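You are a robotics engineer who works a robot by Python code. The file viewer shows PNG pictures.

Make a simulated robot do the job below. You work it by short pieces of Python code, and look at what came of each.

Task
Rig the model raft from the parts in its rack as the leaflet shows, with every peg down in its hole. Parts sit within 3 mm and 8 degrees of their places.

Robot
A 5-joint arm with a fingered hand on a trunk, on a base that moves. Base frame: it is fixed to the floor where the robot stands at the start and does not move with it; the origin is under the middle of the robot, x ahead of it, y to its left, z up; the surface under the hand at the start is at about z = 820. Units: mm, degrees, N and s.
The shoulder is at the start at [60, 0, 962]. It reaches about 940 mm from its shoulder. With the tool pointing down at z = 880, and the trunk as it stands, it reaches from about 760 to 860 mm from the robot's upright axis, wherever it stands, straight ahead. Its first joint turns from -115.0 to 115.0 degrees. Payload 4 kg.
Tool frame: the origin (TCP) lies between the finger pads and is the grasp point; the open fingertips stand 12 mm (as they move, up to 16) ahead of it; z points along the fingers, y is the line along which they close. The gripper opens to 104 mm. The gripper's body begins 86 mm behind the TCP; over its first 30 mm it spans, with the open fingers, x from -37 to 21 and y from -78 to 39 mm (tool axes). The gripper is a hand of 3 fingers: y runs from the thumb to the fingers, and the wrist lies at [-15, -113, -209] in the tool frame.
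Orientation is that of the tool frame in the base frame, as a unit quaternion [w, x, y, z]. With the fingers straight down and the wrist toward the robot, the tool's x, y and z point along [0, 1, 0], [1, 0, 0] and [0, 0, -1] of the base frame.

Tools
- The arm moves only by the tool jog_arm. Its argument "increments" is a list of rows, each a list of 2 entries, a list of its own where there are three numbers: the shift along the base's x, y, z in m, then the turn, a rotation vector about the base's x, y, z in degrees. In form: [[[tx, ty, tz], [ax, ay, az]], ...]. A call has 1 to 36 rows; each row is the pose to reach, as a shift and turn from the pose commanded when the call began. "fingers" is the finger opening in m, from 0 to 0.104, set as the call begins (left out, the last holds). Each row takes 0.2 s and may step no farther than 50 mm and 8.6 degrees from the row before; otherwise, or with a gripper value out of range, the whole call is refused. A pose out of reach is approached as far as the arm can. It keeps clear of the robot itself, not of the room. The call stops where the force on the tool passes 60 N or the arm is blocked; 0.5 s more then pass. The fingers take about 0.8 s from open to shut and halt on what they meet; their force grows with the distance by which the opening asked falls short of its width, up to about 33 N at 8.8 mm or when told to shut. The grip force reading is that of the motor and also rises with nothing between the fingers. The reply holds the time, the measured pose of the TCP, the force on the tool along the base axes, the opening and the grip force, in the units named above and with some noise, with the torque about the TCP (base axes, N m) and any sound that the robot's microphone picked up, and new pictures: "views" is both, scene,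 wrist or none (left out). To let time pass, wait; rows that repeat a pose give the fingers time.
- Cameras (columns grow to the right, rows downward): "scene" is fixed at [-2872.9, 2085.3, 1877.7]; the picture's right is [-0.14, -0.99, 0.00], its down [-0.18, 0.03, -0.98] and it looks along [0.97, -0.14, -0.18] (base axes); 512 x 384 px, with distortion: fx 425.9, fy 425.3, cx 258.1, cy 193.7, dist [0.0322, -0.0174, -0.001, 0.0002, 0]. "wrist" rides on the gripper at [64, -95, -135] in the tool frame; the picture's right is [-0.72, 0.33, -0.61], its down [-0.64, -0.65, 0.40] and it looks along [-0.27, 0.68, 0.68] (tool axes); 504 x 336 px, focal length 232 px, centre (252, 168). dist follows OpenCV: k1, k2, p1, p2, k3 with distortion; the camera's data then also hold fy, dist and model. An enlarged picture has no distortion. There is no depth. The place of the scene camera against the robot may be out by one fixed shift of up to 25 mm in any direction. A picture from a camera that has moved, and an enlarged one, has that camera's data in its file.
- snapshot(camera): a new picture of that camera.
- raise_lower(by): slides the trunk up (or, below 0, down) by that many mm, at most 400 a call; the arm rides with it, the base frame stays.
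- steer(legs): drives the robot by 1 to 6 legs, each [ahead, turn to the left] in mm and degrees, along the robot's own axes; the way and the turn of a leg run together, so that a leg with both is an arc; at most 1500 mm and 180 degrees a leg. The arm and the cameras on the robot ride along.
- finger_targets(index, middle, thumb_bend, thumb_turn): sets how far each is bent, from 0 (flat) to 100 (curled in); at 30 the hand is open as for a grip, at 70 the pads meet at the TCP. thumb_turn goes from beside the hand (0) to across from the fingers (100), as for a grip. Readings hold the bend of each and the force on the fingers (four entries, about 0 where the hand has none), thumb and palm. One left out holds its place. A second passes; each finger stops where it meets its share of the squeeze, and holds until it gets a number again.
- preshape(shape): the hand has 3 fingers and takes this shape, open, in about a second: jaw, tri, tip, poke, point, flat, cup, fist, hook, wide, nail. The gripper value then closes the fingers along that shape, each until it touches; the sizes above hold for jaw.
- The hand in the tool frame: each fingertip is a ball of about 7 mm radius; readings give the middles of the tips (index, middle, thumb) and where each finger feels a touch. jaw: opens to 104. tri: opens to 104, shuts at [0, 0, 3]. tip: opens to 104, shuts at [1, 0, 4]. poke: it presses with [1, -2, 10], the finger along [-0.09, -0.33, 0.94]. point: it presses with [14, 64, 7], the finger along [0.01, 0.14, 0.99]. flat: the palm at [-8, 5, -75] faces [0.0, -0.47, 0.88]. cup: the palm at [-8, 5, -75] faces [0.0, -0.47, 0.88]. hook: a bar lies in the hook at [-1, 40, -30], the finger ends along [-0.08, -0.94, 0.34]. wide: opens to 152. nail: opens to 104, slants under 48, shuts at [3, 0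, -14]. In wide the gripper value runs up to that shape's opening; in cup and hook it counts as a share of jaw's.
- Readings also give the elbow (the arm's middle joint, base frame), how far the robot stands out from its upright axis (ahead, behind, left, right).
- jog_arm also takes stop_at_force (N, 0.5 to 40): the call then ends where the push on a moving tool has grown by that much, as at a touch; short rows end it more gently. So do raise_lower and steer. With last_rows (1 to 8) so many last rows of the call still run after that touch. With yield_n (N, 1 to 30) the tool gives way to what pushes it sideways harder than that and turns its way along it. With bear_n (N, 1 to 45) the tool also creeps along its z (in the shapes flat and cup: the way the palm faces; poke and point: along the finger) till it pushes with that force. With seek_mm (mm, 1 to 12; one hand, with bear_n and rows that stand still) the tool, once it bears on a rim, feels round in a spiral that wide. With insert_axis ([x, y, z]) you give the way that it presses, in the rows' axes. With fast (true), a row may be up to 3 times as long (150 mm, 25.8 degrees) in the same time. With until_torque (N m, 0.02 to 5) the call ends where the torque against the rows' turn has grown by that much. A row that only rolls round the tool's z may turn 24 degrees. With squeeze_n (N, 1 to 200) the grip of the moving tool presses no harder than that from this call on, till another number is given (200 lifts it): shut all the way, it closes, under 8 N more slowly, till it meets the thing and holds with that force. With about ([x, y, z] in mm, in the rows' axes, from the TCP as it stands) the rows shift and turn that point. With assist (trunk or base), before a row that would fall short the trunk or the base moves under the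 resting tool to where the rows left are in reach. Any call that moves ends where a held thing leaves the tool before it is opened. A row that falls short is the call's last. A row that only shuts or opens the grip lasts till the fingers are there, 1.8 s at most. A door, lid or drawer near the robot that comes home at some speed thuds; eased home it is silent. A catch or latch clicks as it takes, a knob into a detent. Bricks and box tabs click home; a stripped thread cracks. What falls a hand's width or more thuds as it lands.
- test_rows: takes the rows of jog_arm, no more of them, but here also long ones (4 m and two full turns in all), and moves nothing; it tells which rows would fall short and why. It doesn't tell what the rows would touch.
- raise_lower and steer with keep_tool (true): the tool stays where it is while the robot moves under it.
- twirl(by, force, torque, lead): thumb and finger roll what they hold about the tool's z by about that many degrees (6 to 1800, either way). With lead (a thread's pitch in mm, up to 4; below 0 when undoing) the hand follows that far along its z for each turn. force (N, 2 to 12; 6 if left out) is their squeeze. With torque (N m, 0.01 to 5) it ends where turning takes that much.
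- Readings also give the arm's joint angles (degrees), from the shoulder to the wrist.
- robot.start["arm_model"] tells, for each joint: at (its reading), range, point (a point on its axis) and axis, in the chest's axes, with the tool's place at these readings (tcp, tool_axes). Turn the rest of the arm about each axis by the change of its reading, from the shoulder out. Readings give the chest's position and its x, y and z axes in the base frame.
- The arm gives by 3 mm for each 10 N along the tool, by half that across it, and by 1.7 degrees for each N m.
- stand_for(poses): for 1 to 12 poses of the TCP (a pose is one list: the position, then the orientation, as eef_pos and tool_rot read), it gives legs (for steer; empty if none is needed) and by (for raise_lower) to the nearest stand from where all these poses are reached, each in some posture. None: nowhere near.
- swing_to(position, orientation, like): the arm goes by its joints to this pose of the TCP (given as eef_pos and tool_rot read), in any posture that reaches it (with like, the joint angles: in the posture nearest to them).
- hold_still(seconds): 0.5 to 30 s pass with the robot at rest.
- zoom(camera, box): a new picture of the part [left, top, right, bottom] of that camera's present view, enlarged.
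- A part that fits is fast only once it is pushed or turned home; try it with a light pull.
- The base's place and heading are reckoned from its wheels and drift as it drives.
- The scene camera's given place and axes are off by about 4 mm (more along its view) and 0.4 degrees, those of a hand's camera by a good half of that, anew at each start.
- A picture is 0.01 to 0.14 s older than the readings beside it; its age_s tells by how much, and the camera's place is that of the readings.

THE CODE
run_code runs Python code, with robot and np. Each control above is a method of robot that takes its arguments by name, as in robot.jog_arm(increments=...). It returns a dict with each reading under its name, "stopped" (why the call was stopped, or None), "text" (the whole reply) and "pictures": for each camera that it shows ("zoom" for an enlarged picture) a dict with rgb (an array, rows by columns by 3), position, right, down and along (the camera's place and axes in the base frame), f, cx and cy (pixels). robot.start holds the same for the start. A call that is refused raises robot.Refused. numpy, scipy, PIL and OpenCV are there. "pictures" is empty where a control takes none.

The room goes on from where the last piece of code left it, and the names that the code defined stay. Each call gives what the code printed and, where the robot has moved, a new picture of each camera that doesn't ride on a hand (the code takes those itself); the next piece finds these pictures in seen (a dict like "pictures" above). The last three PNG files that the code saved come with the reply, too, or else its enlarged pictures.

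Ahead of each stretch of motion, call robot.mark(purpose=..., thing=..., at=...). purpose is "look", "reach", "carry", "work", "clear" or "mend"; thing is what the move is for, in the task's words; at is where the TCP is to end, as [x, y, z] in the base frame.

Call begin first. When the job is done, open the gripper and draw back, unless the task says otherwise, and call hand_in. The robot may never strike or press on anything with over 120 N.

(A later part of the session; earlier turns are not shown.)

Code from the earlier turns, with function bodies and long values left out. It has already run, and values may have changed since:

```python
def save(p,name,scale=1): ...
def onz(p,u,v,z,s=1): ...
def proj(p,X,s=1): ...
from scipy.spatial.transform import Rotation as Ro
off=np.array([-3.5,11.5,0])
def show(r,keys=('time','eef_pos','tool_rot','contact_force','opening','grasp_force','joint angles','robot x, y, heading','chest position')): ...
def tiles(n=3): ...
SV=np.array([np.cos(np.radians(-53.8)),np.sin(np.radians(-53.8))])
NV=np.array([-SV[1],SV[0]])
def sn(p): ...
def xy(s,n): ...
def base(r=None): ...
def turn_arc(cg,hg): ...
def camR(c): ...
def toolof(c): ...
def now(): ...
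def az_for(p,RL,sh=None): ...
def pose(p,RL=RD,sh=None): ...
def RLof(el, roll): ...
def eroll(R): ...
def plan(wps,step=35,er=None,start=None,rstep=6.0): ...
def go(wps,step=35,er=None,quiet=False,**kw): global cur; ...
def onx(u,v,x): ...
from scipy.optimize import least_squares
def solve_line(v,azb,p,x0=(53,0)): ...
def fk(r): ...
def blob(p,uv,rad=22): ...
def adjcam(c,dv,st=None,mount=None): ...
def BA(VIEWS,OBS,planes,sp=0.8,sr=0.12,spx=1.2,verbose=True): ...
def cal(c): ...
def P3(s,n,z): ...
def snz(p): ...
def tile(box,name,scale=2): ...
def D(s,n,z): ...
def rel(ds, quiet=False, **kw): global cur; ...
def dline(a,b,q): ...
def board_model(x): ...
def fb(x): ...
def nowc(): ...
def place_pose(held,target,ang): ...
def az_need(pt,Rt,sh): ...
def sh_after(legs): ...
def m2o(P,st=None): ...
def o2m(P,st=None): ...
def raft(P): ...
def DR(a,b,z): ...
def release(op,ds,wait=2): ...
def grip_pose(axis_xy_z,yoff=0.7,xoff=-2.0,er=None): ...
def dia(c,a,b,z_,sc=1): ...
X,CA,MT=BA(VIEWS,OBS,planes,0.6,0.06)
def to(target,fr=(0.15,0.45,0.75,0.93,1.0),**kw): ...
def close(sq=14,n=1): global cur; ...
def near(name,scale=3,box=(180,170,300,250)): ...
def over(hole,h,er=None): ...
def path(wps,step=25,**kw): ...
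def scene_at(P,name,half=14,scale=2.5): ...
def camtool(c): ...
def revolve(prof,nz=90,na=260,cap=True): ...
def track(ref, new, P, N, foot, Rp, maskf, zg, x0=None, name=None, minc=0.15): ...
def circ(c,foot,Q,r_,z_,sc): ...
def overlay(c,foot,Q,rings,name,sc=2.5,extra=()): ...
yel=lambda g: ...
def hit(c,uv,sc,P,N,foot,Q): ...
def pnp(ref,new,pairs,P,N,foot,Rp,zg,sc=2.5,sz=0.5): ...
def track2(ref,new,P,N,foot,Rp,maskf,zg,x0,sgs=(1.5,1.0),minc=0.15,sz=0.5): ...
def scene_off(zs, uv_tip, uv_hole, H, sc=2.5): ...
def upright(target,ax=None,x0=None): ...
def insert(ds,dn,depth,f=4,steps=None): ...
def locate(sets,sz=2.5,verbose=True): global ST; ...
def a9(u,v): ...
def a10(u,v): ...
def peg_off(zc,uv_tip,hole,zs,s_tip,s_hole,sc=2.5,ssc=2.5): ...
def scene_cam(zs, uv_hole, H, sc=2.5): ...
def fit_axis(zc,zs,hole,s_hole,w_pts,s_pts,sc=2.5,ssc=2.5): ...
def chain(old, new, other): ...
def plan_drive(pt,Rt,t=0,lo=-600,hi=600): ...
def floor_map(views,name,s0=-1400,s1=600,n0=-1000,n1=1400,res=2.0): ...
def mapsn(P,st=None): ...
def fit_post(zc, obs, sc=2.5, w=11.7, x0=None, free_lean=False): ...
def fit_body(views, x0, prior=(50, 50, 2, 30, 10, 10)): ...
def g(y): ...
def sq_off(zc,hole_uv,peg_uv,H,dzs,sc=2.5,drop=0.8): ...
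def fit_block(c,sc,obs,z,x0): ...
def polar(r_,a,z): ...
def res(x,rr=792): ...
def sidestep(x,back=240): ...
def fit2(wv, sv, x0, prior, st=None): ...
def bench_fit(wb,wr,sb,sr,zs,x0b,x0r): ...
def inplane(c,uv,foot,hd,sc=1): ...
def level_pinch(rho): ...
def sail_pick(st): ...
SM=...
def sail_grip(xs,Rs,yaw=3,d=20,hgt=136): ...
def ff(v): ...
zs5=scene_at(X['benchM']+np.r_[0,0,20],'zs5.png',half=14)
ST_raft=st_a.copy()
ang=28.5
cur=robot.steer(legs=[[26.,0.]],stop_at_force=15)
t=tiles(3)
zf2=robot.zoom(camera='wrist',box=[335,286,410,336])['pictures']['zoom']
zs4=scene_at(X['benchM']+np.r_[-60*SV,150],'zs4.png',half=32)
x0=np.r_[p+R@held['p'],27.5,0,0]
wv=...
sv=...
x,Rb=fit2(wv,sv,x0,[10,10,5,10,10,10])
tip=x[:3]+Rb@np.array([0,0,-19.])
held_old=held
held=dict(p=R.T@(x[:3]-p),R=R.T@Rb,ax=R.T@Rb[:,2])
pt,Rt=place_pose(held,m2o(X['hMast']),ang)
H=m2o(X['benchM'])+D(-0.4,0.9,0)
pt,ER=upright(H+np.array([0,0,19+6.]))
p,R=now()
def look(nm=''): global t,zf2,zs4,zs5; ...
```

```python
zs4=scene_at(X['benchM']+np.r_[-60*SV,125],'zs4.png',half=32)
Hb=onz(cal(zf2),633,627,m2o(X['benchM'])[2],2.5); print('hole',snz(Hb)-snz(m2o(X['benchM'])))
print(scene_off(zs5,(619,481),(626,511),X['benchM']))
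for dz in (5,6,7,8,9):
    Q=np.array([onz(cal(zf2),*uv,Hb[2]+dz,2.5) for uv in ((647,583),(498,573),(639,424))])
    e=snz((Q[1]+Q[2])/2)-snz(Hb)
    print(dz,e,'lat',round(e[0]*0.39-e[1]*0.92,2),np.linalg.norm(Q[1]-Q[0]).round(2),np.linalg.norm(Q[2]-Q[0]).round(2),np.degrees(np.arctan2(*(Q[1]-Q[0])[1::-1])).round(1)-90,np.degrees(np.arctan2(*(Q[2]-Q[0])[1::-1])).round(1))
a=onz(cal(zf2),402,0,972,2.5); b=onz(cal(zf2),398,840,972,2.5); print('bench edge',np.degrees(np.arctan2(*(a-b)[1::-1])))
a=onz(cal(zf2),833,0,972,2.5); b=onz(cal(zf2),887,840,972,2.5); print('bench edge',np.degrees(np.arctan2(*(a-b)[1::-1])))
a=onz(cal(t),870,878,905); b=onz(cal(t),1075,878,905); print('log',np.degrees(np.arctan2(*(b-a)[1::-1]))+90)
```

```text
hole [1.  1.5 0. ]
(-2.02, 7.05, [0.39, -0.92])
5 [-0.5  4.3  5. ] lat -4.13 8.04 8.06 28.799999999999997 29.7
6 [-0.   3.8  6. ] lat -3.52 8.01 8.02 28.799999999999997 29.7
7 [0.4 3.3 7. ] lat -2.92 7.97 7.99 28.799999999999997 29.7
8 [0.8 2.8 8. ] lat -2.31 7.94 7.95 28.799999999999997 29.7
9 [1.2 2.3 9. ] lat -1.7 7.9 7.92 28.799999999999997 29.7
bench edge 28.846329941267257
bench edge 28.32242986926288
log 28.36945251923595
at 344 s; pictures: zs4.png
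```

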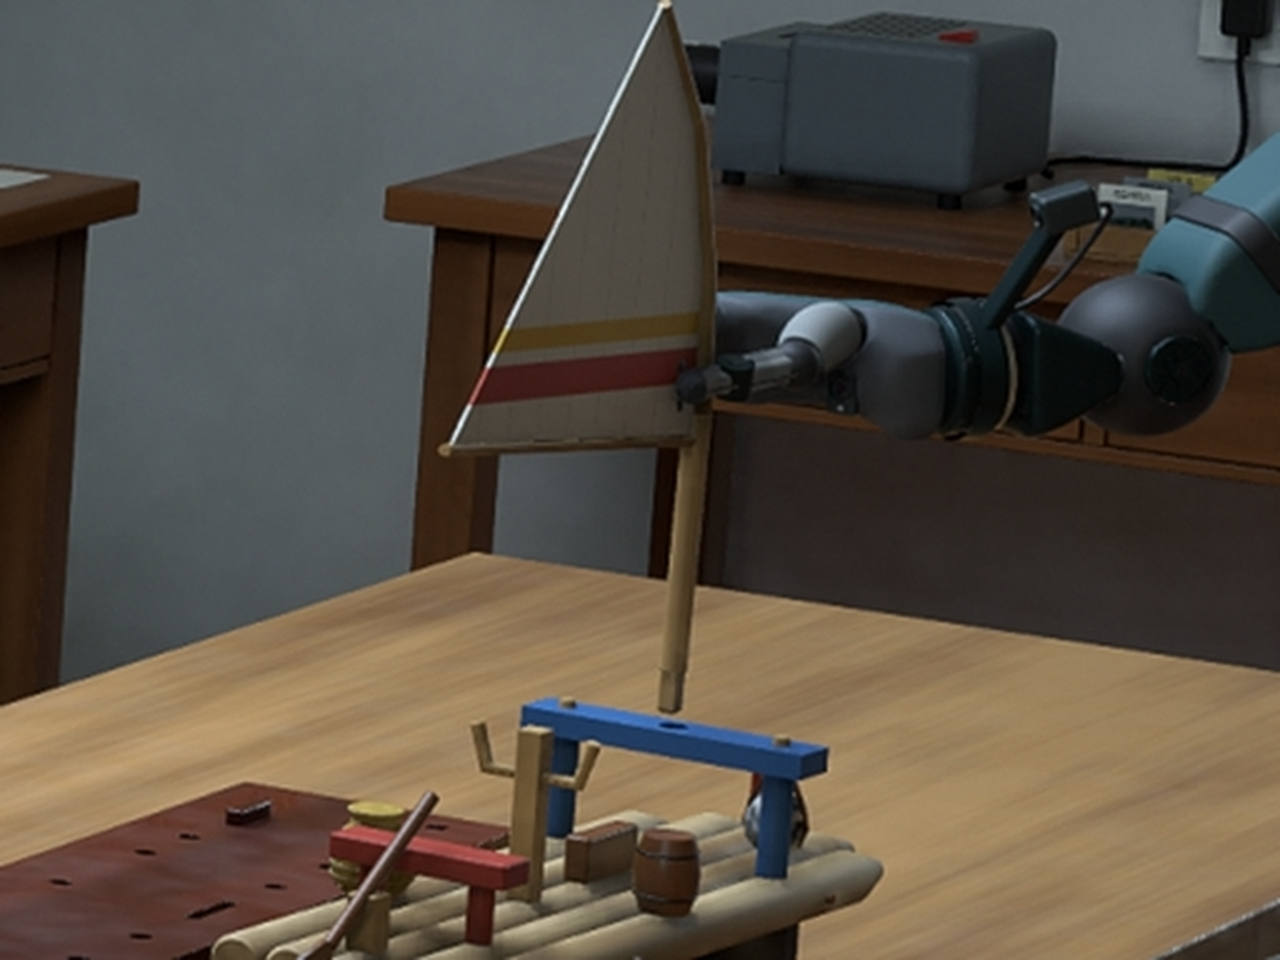

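```python
p,R=now()
x0=np.r_[p+R@held['p'],28.5,0,0]
wv=[(t,1,[(SM['k2'],(283,284)),(SM['end'],(404,762))],5),
    (zf2,2.5,[((-4,-4,-19),(647,583)),((-4,4,-19),(498,573)),((4,-4,-19),(639,424)),((-4,-4,-0.6),(484,426))],3)]
sv=(zs4,2.5,[(SM['top'],(665,5)),(SM['k2'],(701,124)),(SM['k1'],(710,274)),(SM['foot'],(673,669)),((0,0,-19),(670,709)),(SM['end'],(445,450))],3)
x,Rb=fit2(wv,sv,x0,[10,10,5,10,10,10])
tip=x[:3]+Rb@np.array([0,0,-19.]); print('tip-hole',snz(tip)-snz(Hb))
# lean of the straight lower mast alone, from the scene enlargement
def lean_scene(zs,uv0,uv1,P,sc=2.5):
    a=proj(zs,P-off,sc); b=proj(zs,P-off+np.array([0,0,100.]),sc)
    return round(float(np.degrees(np.arctan2(uv1[0]-uv0[0],uv0[1]-uv1[1])-np.arctan2(b[0]-a[0],a[1]-b[1]))),2)
print('lean to the right',lean_scene(zs5,(626,400),(662,0),X['benchM']), 'posts',lean_scene(zs5,(821,810),(835,615),X['hPostB']),'cross',lean_scene(zs5,(329,858),(351,520),X['hCross']))
```

```text
at [608.9  70.7 997.3] heading 28.71 lean s,n [-0.4 -1.5] +- [0.1 0.4 0.7 0.3 0.2 0.2] res [ 0.2  0.8 -0.5 -1.6  0.5  0.6  0.5  0.5  0.7 -0.1 -1.6 -1.   1.2  1.  -0.6  1.9 -0.7 -1.4 -0.1  0.  -0.5 -0.1  0.7 -1.4]
tip-hole [0.3 3.4 6.7]
lean to the right 0.72 posts -0.45 cross -0.53
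at 344 s; pictures: none, as the robot has not moved
```

```python
tip=Hb+D(0.7,2.9,7.5); ax=np.r_[np.radians(-0.4)*SV+np.radians(-1.3)*NV,1]; ax/=np.linalg.norm(ax)
held=dict(p=R.T@(tip-p),R=R.T@Rb,ax=R.T@ax)   # from here on, p is the peg's tip
pt,ER=upright(Hb+np.array([0,0,2.5])); print(snz(pt)-snz(p),ER,eroll(R))
go([pt],step=2,er=ER)
look()
```

```text
[ 0.4  0.7 -5. ] (np.float64(4.6881803666246), np.float64(86.65940033796889)) (np.float64(80.54898033852655), np.float64(4.039216279429517), 85.46630214967018)
stopped: None | time=345.5 eef_pos=[723.0, -116.3, 1130.7] contact_force=[0.8, 0.0, -0.6] opening=0.3 grasp_force=11.8 finger forces=[5.9, 5.1, 0.1, 0.0, 10.6, 0.0]
   tool [ 723.3 -117.8 1131.5] err [-0.4 -0.8  1.3] az/el/roll [80.51, 4.62, 86.74] rows 4
at 345 s; pictures: scene, zf2.png, zs5.png, t.png
```

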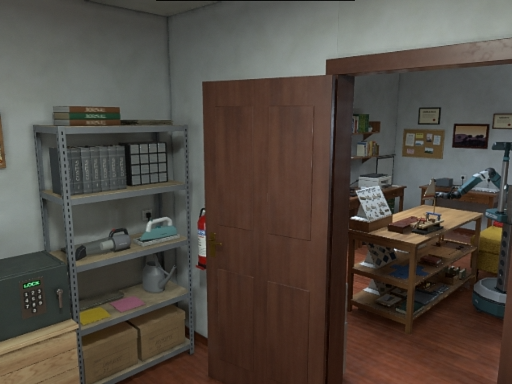

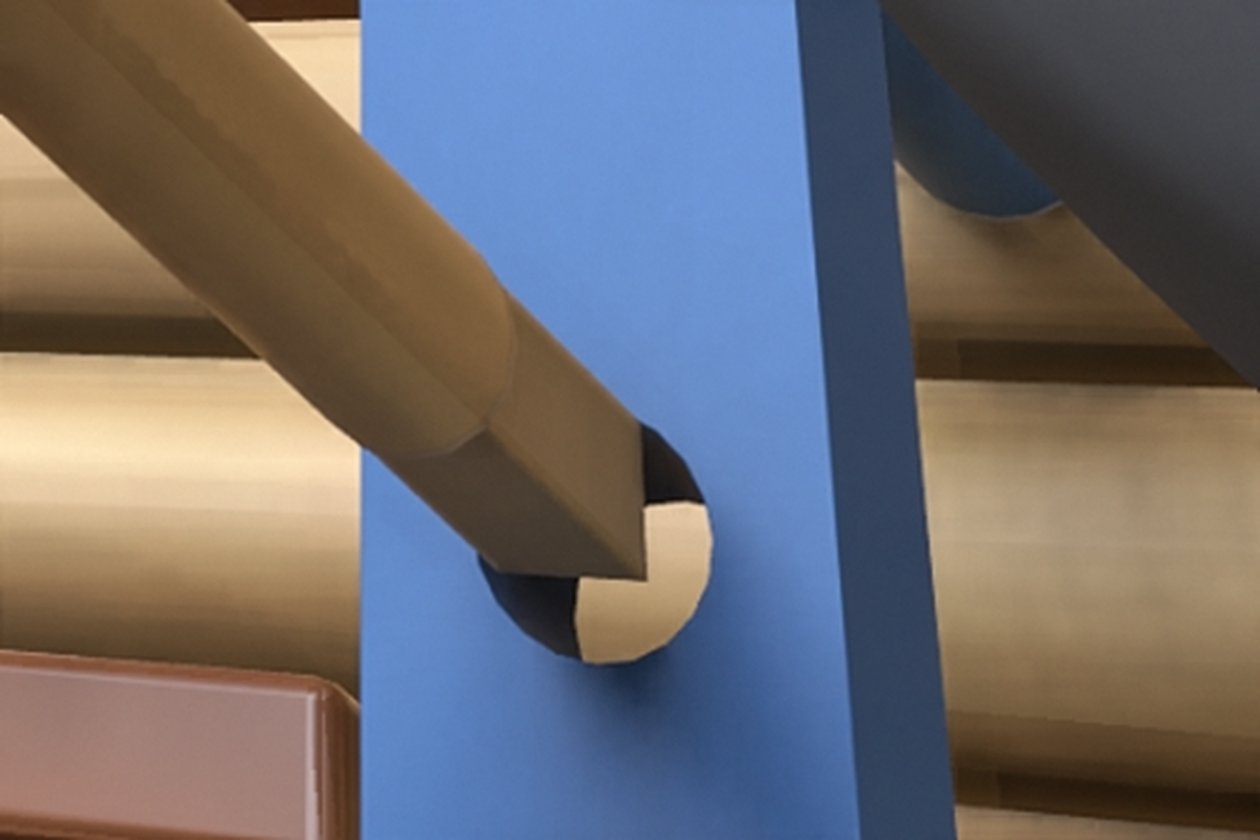

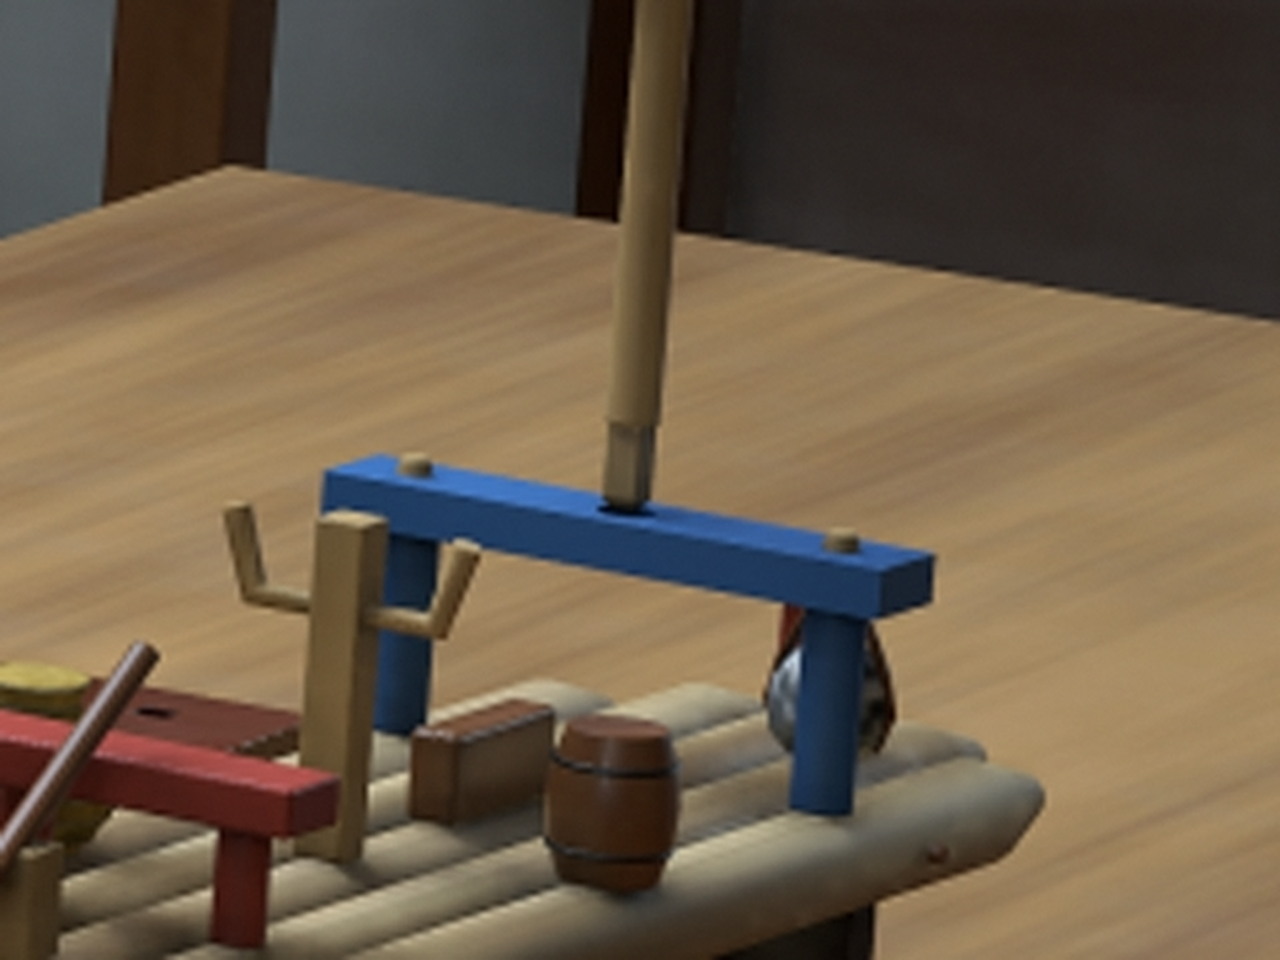

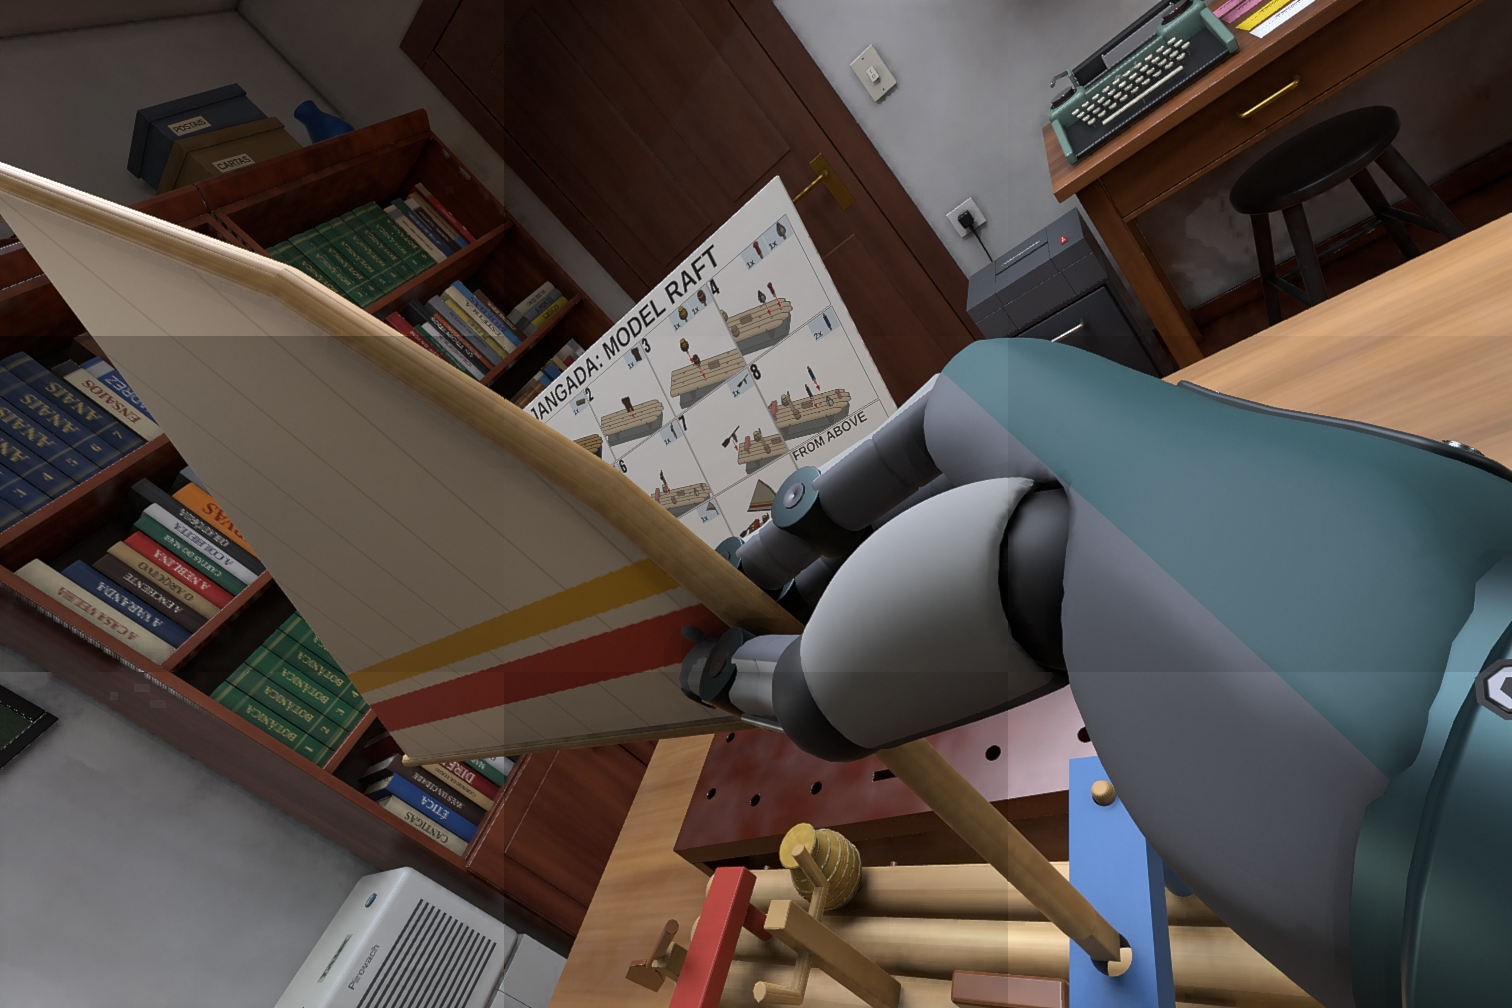

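```python
Hb=onz(cal(zf2),592,534,m2o(X['benchM'])[2],2.5)
print(scene_off(zs5,(626,505),(626,511),X['benchM']),'lean',lean_scene(zs5,(633,424),(664,0),X['benchM']))
def pegoff(zc,uvs,Hb,dzs):
    for dz in dzs:
        Q=np.array([onz(cal(zc),*uv,Hb[2]+dz,2.5) for uv in uvs])
        e=snz((Q[1]+Q[2])/2)-snz(Hb)
        print(dz,e,'lat',round(e[0]*0.39-e[1]*0.92,2),np.linalg.norm(Q[1]-Q[0]).round(2),np.linalg.norm(Q[2]-Q[0]).round(2),(np.degrees(np.arctan2(*(Q[1]-Q[0])[1::-1]))-90).round(1),np.degrees(np.arctan2(*(Q[2]-Q[0])[1::-1])).round(1))
pegoff(zf2,((647,581),(498,571),(639,422)),Hb,(1.5,2,2.5,3,3.5))
```

```text
(-0.1, 1.44, [0.39, -0.92]) lean -0.24
1.5 [-0.3  1.3  1.5] lat -1.32 8.06 7.97 28.5 29.0
2 [-0.1  1.1  2. ] lat -1.03 8.04 7.95 28.5 29.0
2.5 [0.1 0.8 2.5] lat -0.73 8.02 7.94 28.5 29.0
3 [0.3 0.6 3. ] lat -0.44 8.01 7.92 28.5 29.0
3.5 [0.5 0.4 3.5] lat -0.15 7.99 7.9 28.5 29.0
at 345 s; pictures: none, as the robot has not moved
```

```python
steps=[0.3,1.5,3,5,8,12,16,18.5,20,21,22,23,24.5,27,31,36,42,48,54,57]
insert(0,-0.6,57,f=2.0,steps=steps)
look()
```

```text
stopped: None | time=350.1 contact_force=[0.1, 0.3, -1.1] opening=0.3 grasp_force=11.8 finger forces=[5.6, 4.8, 0.1, 0.0, 10.4, 0.0]
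   tool snz [ 592.4   72.  1073.8] moved [ -0.4  -0.1 -57.7] az/el/roll [80.55, 4.52, 86.73]
at 350 s; pictures: scene, zf2.png, zs5.png, t.png
```

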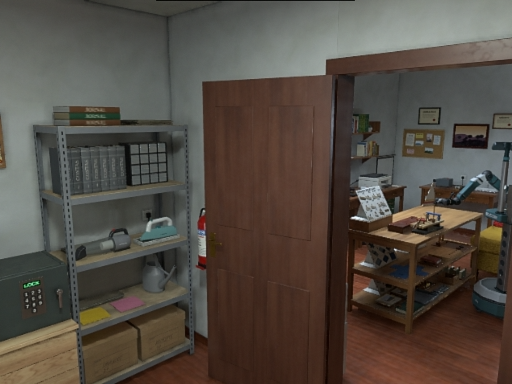

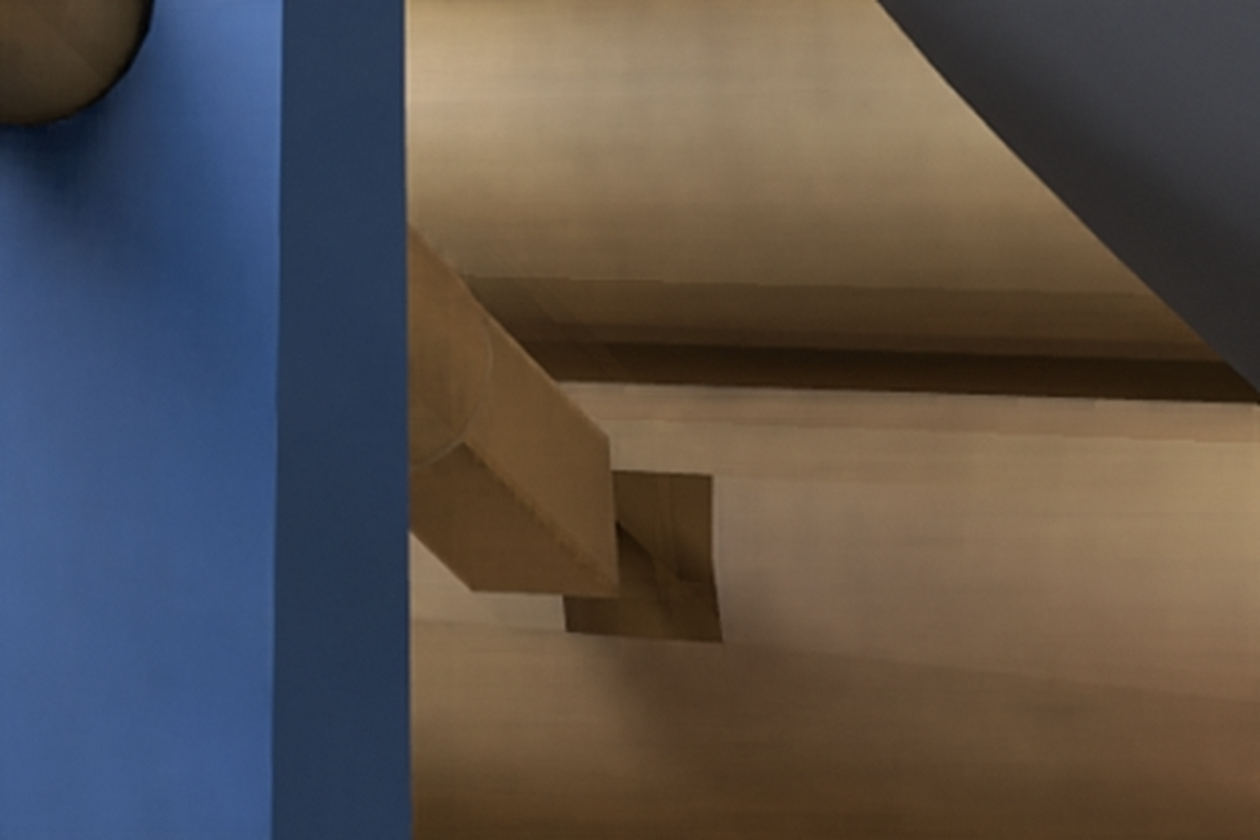

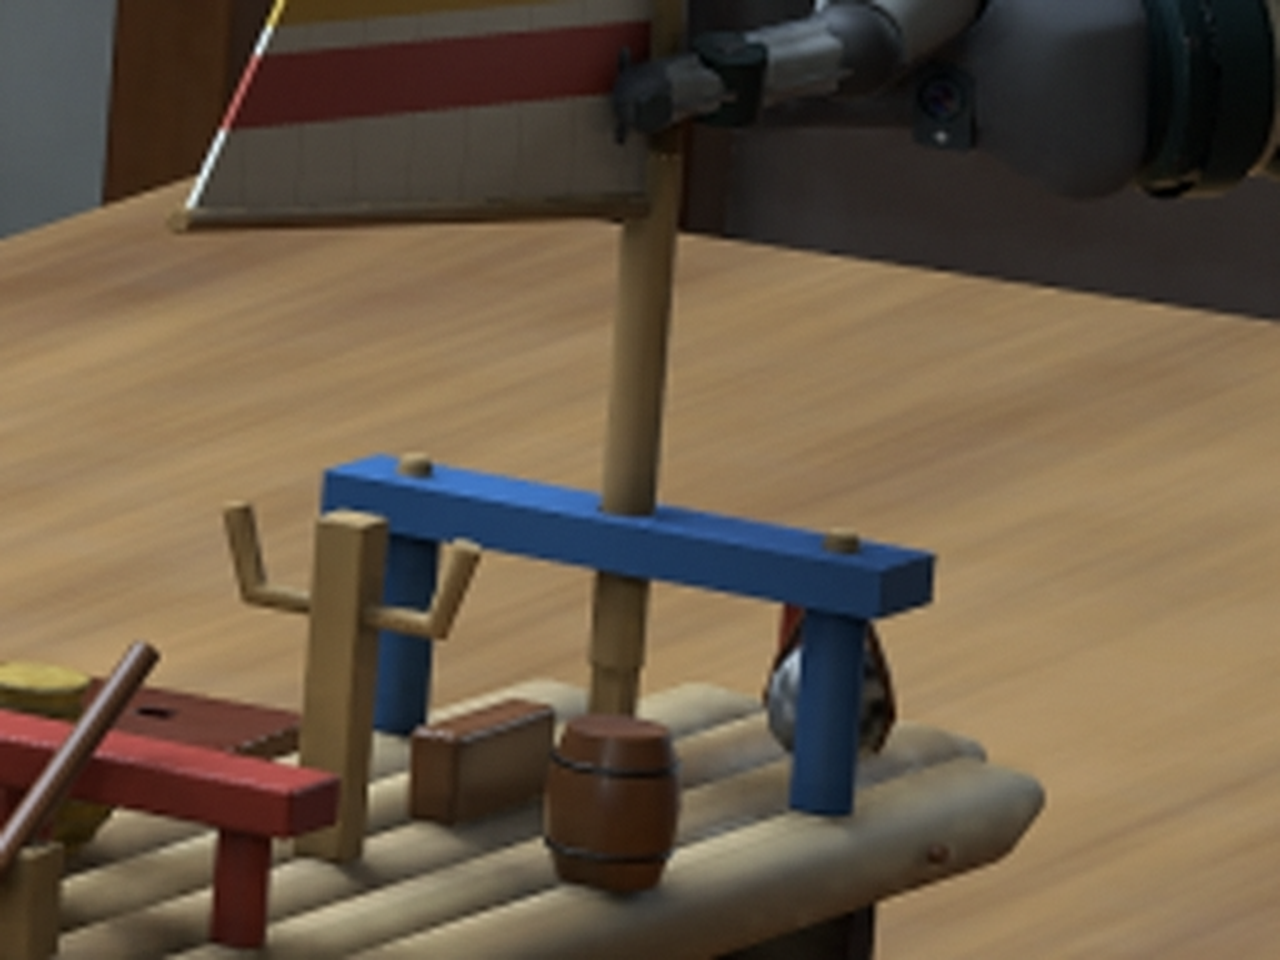

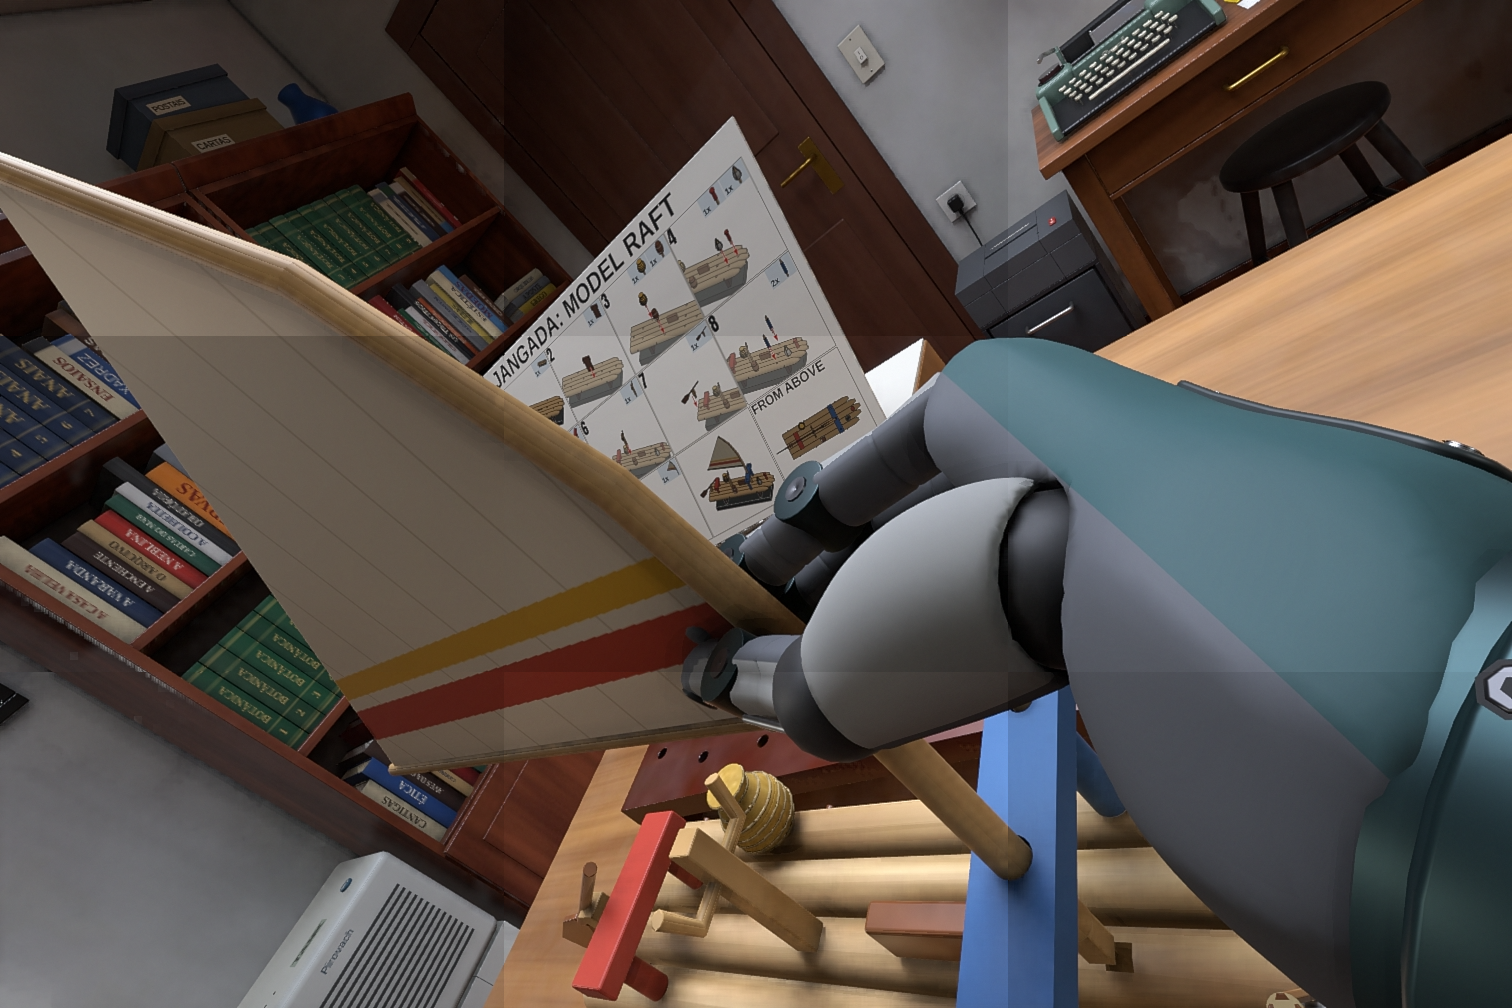

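```python
Hd=m2o(X['hMast'])
sq_off(zf2,((722,642),(566,631),(712,476)),((619,597),(472,589),(609,436)),Hd,(4,5,6,7,8))
p,R=now(); print('tip by the hand',snz(p+R@held['p']),'deck',snz(Hd))
print('lean',lean_scene(zs5,(616,662),(649,230),X['benchM']))
Hc=np.array([onz(cal(zf2),*uv,Hd[2]-0.8,2.5) for uv in ((566,631),(712,476))]).mean(0)
print('scene: deck hole',proj(zs5,X['hMast']-off,2.5)-proj(zs5,X['benchM']-off,2.5)+np.array([626,511]),'foot if seated')
```

```text
hole [608.2  68.  909.3] [8.39, 8.29] [118.8, -241.1]
dz 4 peg-hole [-3.1, 0.29] [8.05, 8.11] [119.4, -239.9]
dz 5 peg-hole [-2.68, -0.17] [8.02, 8.07] [119.4, -239.9]
dz 6 peg-hole [-2.26, -0.64] [7.98, 8.04] [119.4, -239.9]
dz 7 peg-hole [-1.84, -1.1] [7.95, 8.01] [119.4, -239.9]
dz 8 peg-hole [-1.42, -1.57] [7.91, 7.97] [119.4, -239.9]
tip by the hand [608.3  67.1 917.6] deck [607.8  66.3 910.1]
lean -0.05
scene: deck hole [606.3 765.6] foot if seated
at 350 s; pictures: none, as the robot has not moved
```

```python
zs4=scene_at(X['benchM']+np.r_[-60*SV,95],'zs4.png',half=32)
zb=robot.zoom(camera='wrist',box=[285,246,390,316])['pictures']['zoom']; save(zb,'zb.png',2.5)
```

```text
at 350 s; pictures: zs4.png, zb.png
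```

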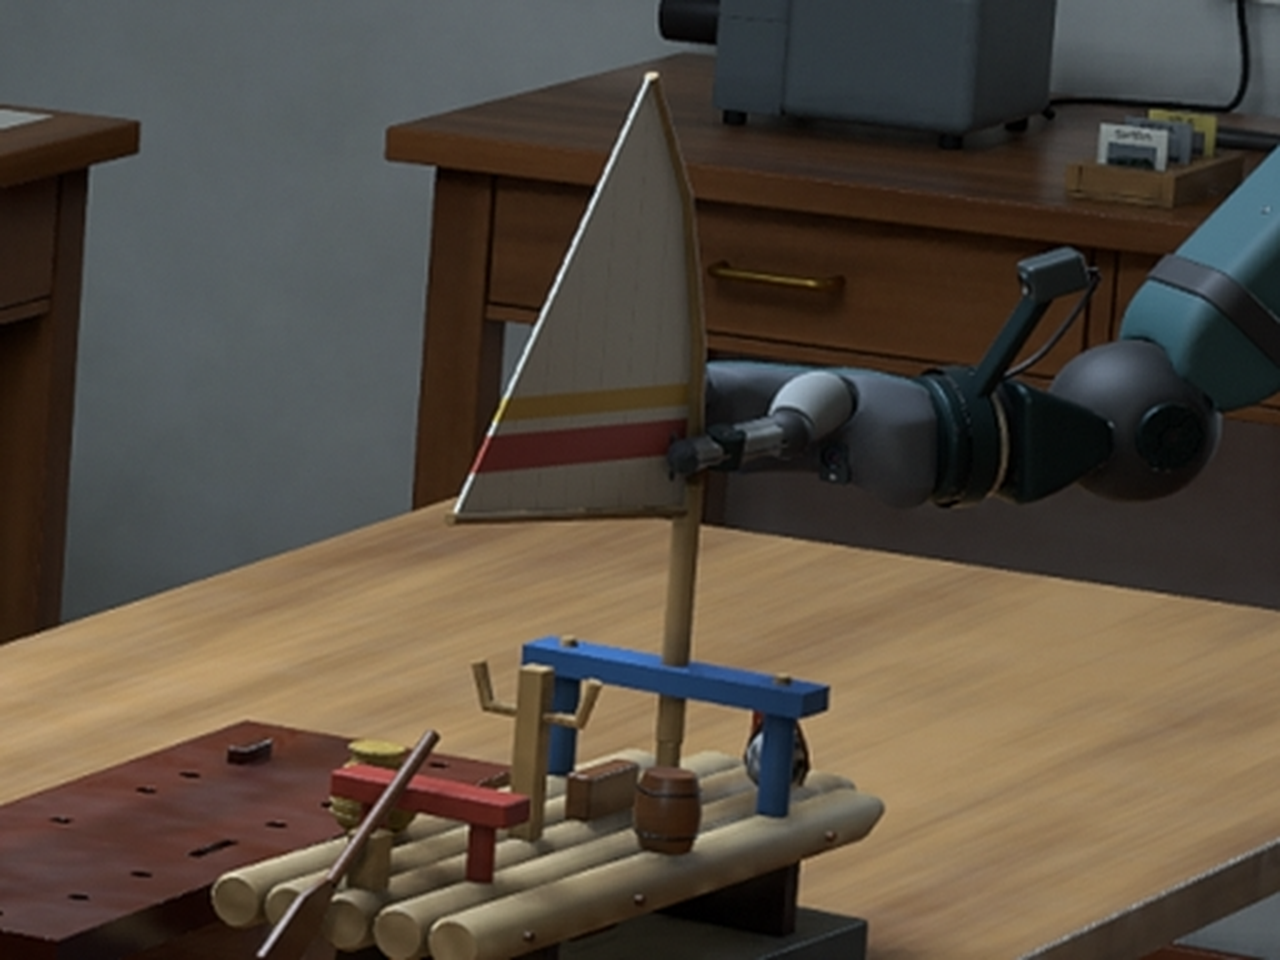

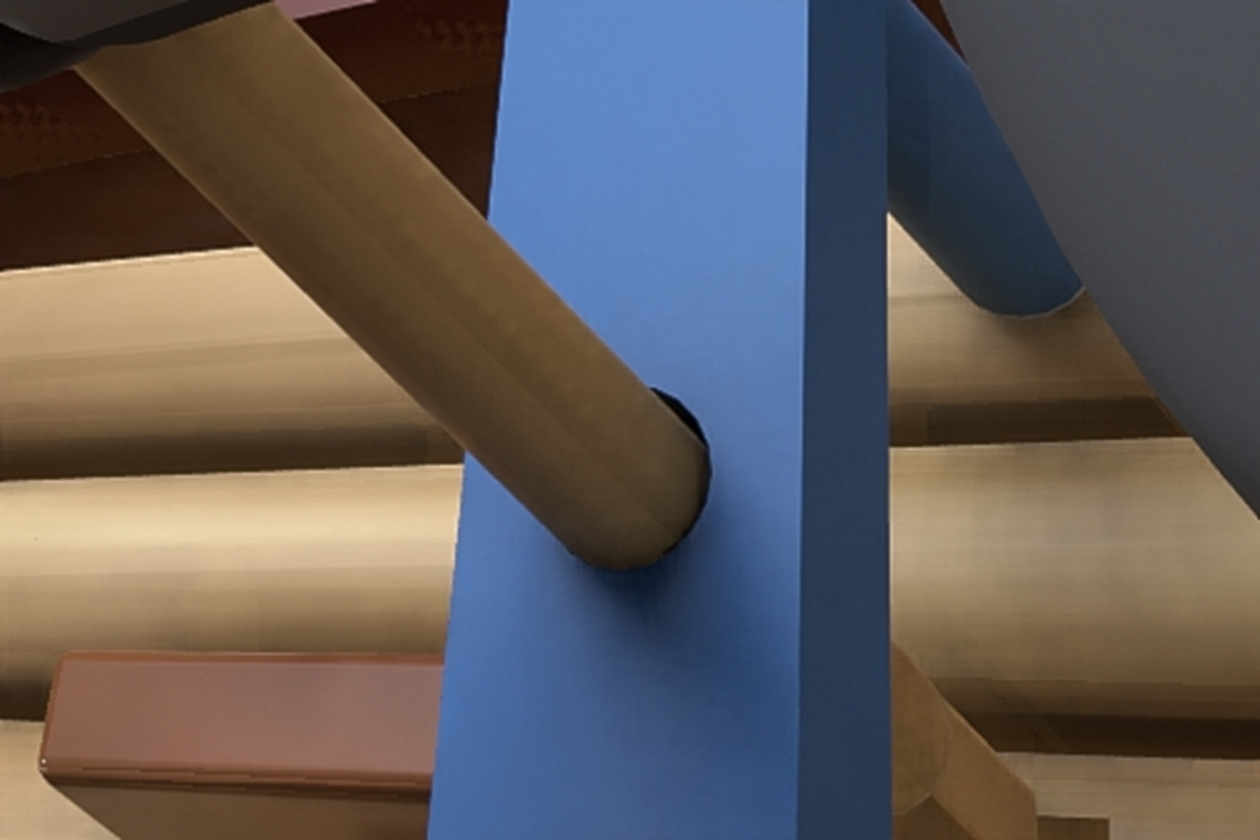

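```python
x0=np.r_[p+R@held['p']+np.array([0,0,19]),29,0,0]
wv=[(t,1,[(SM['k2'],(290,277)),(SM['end'],(393,768))],5),
    (zf2,2.5,[((-4,-4,-19),(619,597)),((-4,4,-19),(472,589)),((4,-4,-19),(609,436)),((-4,-4,-0.6),(464,441))],3)]
sv=(zs4,2.5,[(SM['top'],(651,77)),(SM['k2'],(688,196)),(SM['k1'],(699,346)),(SM['foot'],(669,742)),(SM['end'],(452,518))],3)
x,Rb=fit2(wv,sv,x0,[10,10,5,10,10,10])
tip=x[:3]+Rb@np.array([0,0,-19.]); print('tip-hole',snz(tip)-snz(Hc))
# bench hole from three points of its rim
P=np.array([onz(cal(zb),*uv,Hd[2]+61.5,2.5) for uv in ((652,386),(690,410),(711,465),(700,512),(667,554),(625,571),(585,562))])
s_=least_squares(lambda c:np.linalg.norm(P[:,:2]-c[:2],axis=1)-c[2],np.r_[Hc[:2],6.4]); print('bench hole - deck hole',sn(s_.x[:2])-sn(Hc),s_.x[2],s_.fun.round(2))
s_=least_squares(lambda c:np.linalg.norm(P[:,:2]-c[:2],axis=1)-6.4,Hc[:2]); print('bench hole - deck hole',sn(s_.x[:2])-sn(Hc),s_.fun.round(2))
```

```text
at [606.3  67.4 934.9] heading 30.18 lean s,n [ 1.1 -0. ] +- [0.1 0.4 0.7 0.3 0.2 0.2] res [ 0.3  1.  -1.1 -1.2  0.9  0.4  0.3  0.7  0.8  0.7 -2.  -1.7  1.8  0.9 -0.4  2.  -0.8 -1.3 -0.4 -0.  -0.1 -1.6]
tip-hole [-2.3 -0.7  6.6]
bench hole - deck hole [-0.5 -0.6] 6.552216669381177 [ 0.  -0.   0.  -0.1  0.   0.1 -0.1]
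bench hole - deck hole [-0.4 -0.7] [ 0.2  0.1  0.  -0.1  0.   0.2  0.1]
at 350 s; pictures: none, as the robot has not moved
```

```python
Hc[2]=Hd[2]
tip=Hc+D(-2.2,-0.7,6.3); ax=np.r_[np.radians(1.25)*SV+np.radians(0)*NV,1]; ax/=np.linalg.norm(ax)
held=dict(p=R.T@(tip-p),R=R.T@Rb,ax=R.T@ax)
pt,ER=upright(Hc+np.array([0,0,2.0])); Rn=pose(pt,RLof(*ER))@held['R']; print(snz(pt)-snz(p),ER,eroll(R),'heading after',np.degrees(np.arctan2(Rn[1,0],Rn[0,0])))
go([pt],step=2,er=ER,stop_at_force=3)
def look2():
    global t,zf2,zs5
    t=tiles(3)
    zf2=robot.zoom(camera='wrist',box=[335,286,410,336])['pictures']['zoom']; save(zf2,'zf2.png',2.5)
    zs5=scene_at(X['benchM']+np.r_[0,0,0],'zs5.png',half=14)
    save(t,'t.png',1)
look2()
```

```text
[-1.2  0.7 -4.6] (np.float64(5.388604671120037), np.float64(85.8317206216567)) (np.float64(80.5543130093096), np.float64(4.515463055284907), 86.73483544693718) heading after 30.208029228998146
stopped: None | time=351.2 eef_pos=[722.7, -114.6, 1068.0] contact_force=[0.7, 0.0, -2.2] opening=0.3 grasp_force=11.7 finger forces=[5.7, 4.8, 0.0, 0.0, 10.5, 0.0]
   tool [ 722.4 -116.8 1069.2] err [-0.4 -0.6  0.1] az/el/roll [80.57, 5.22, 86.31] rows 4
at 351 s; pictures: scene, zf2.png, zs5.png, t.png
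```

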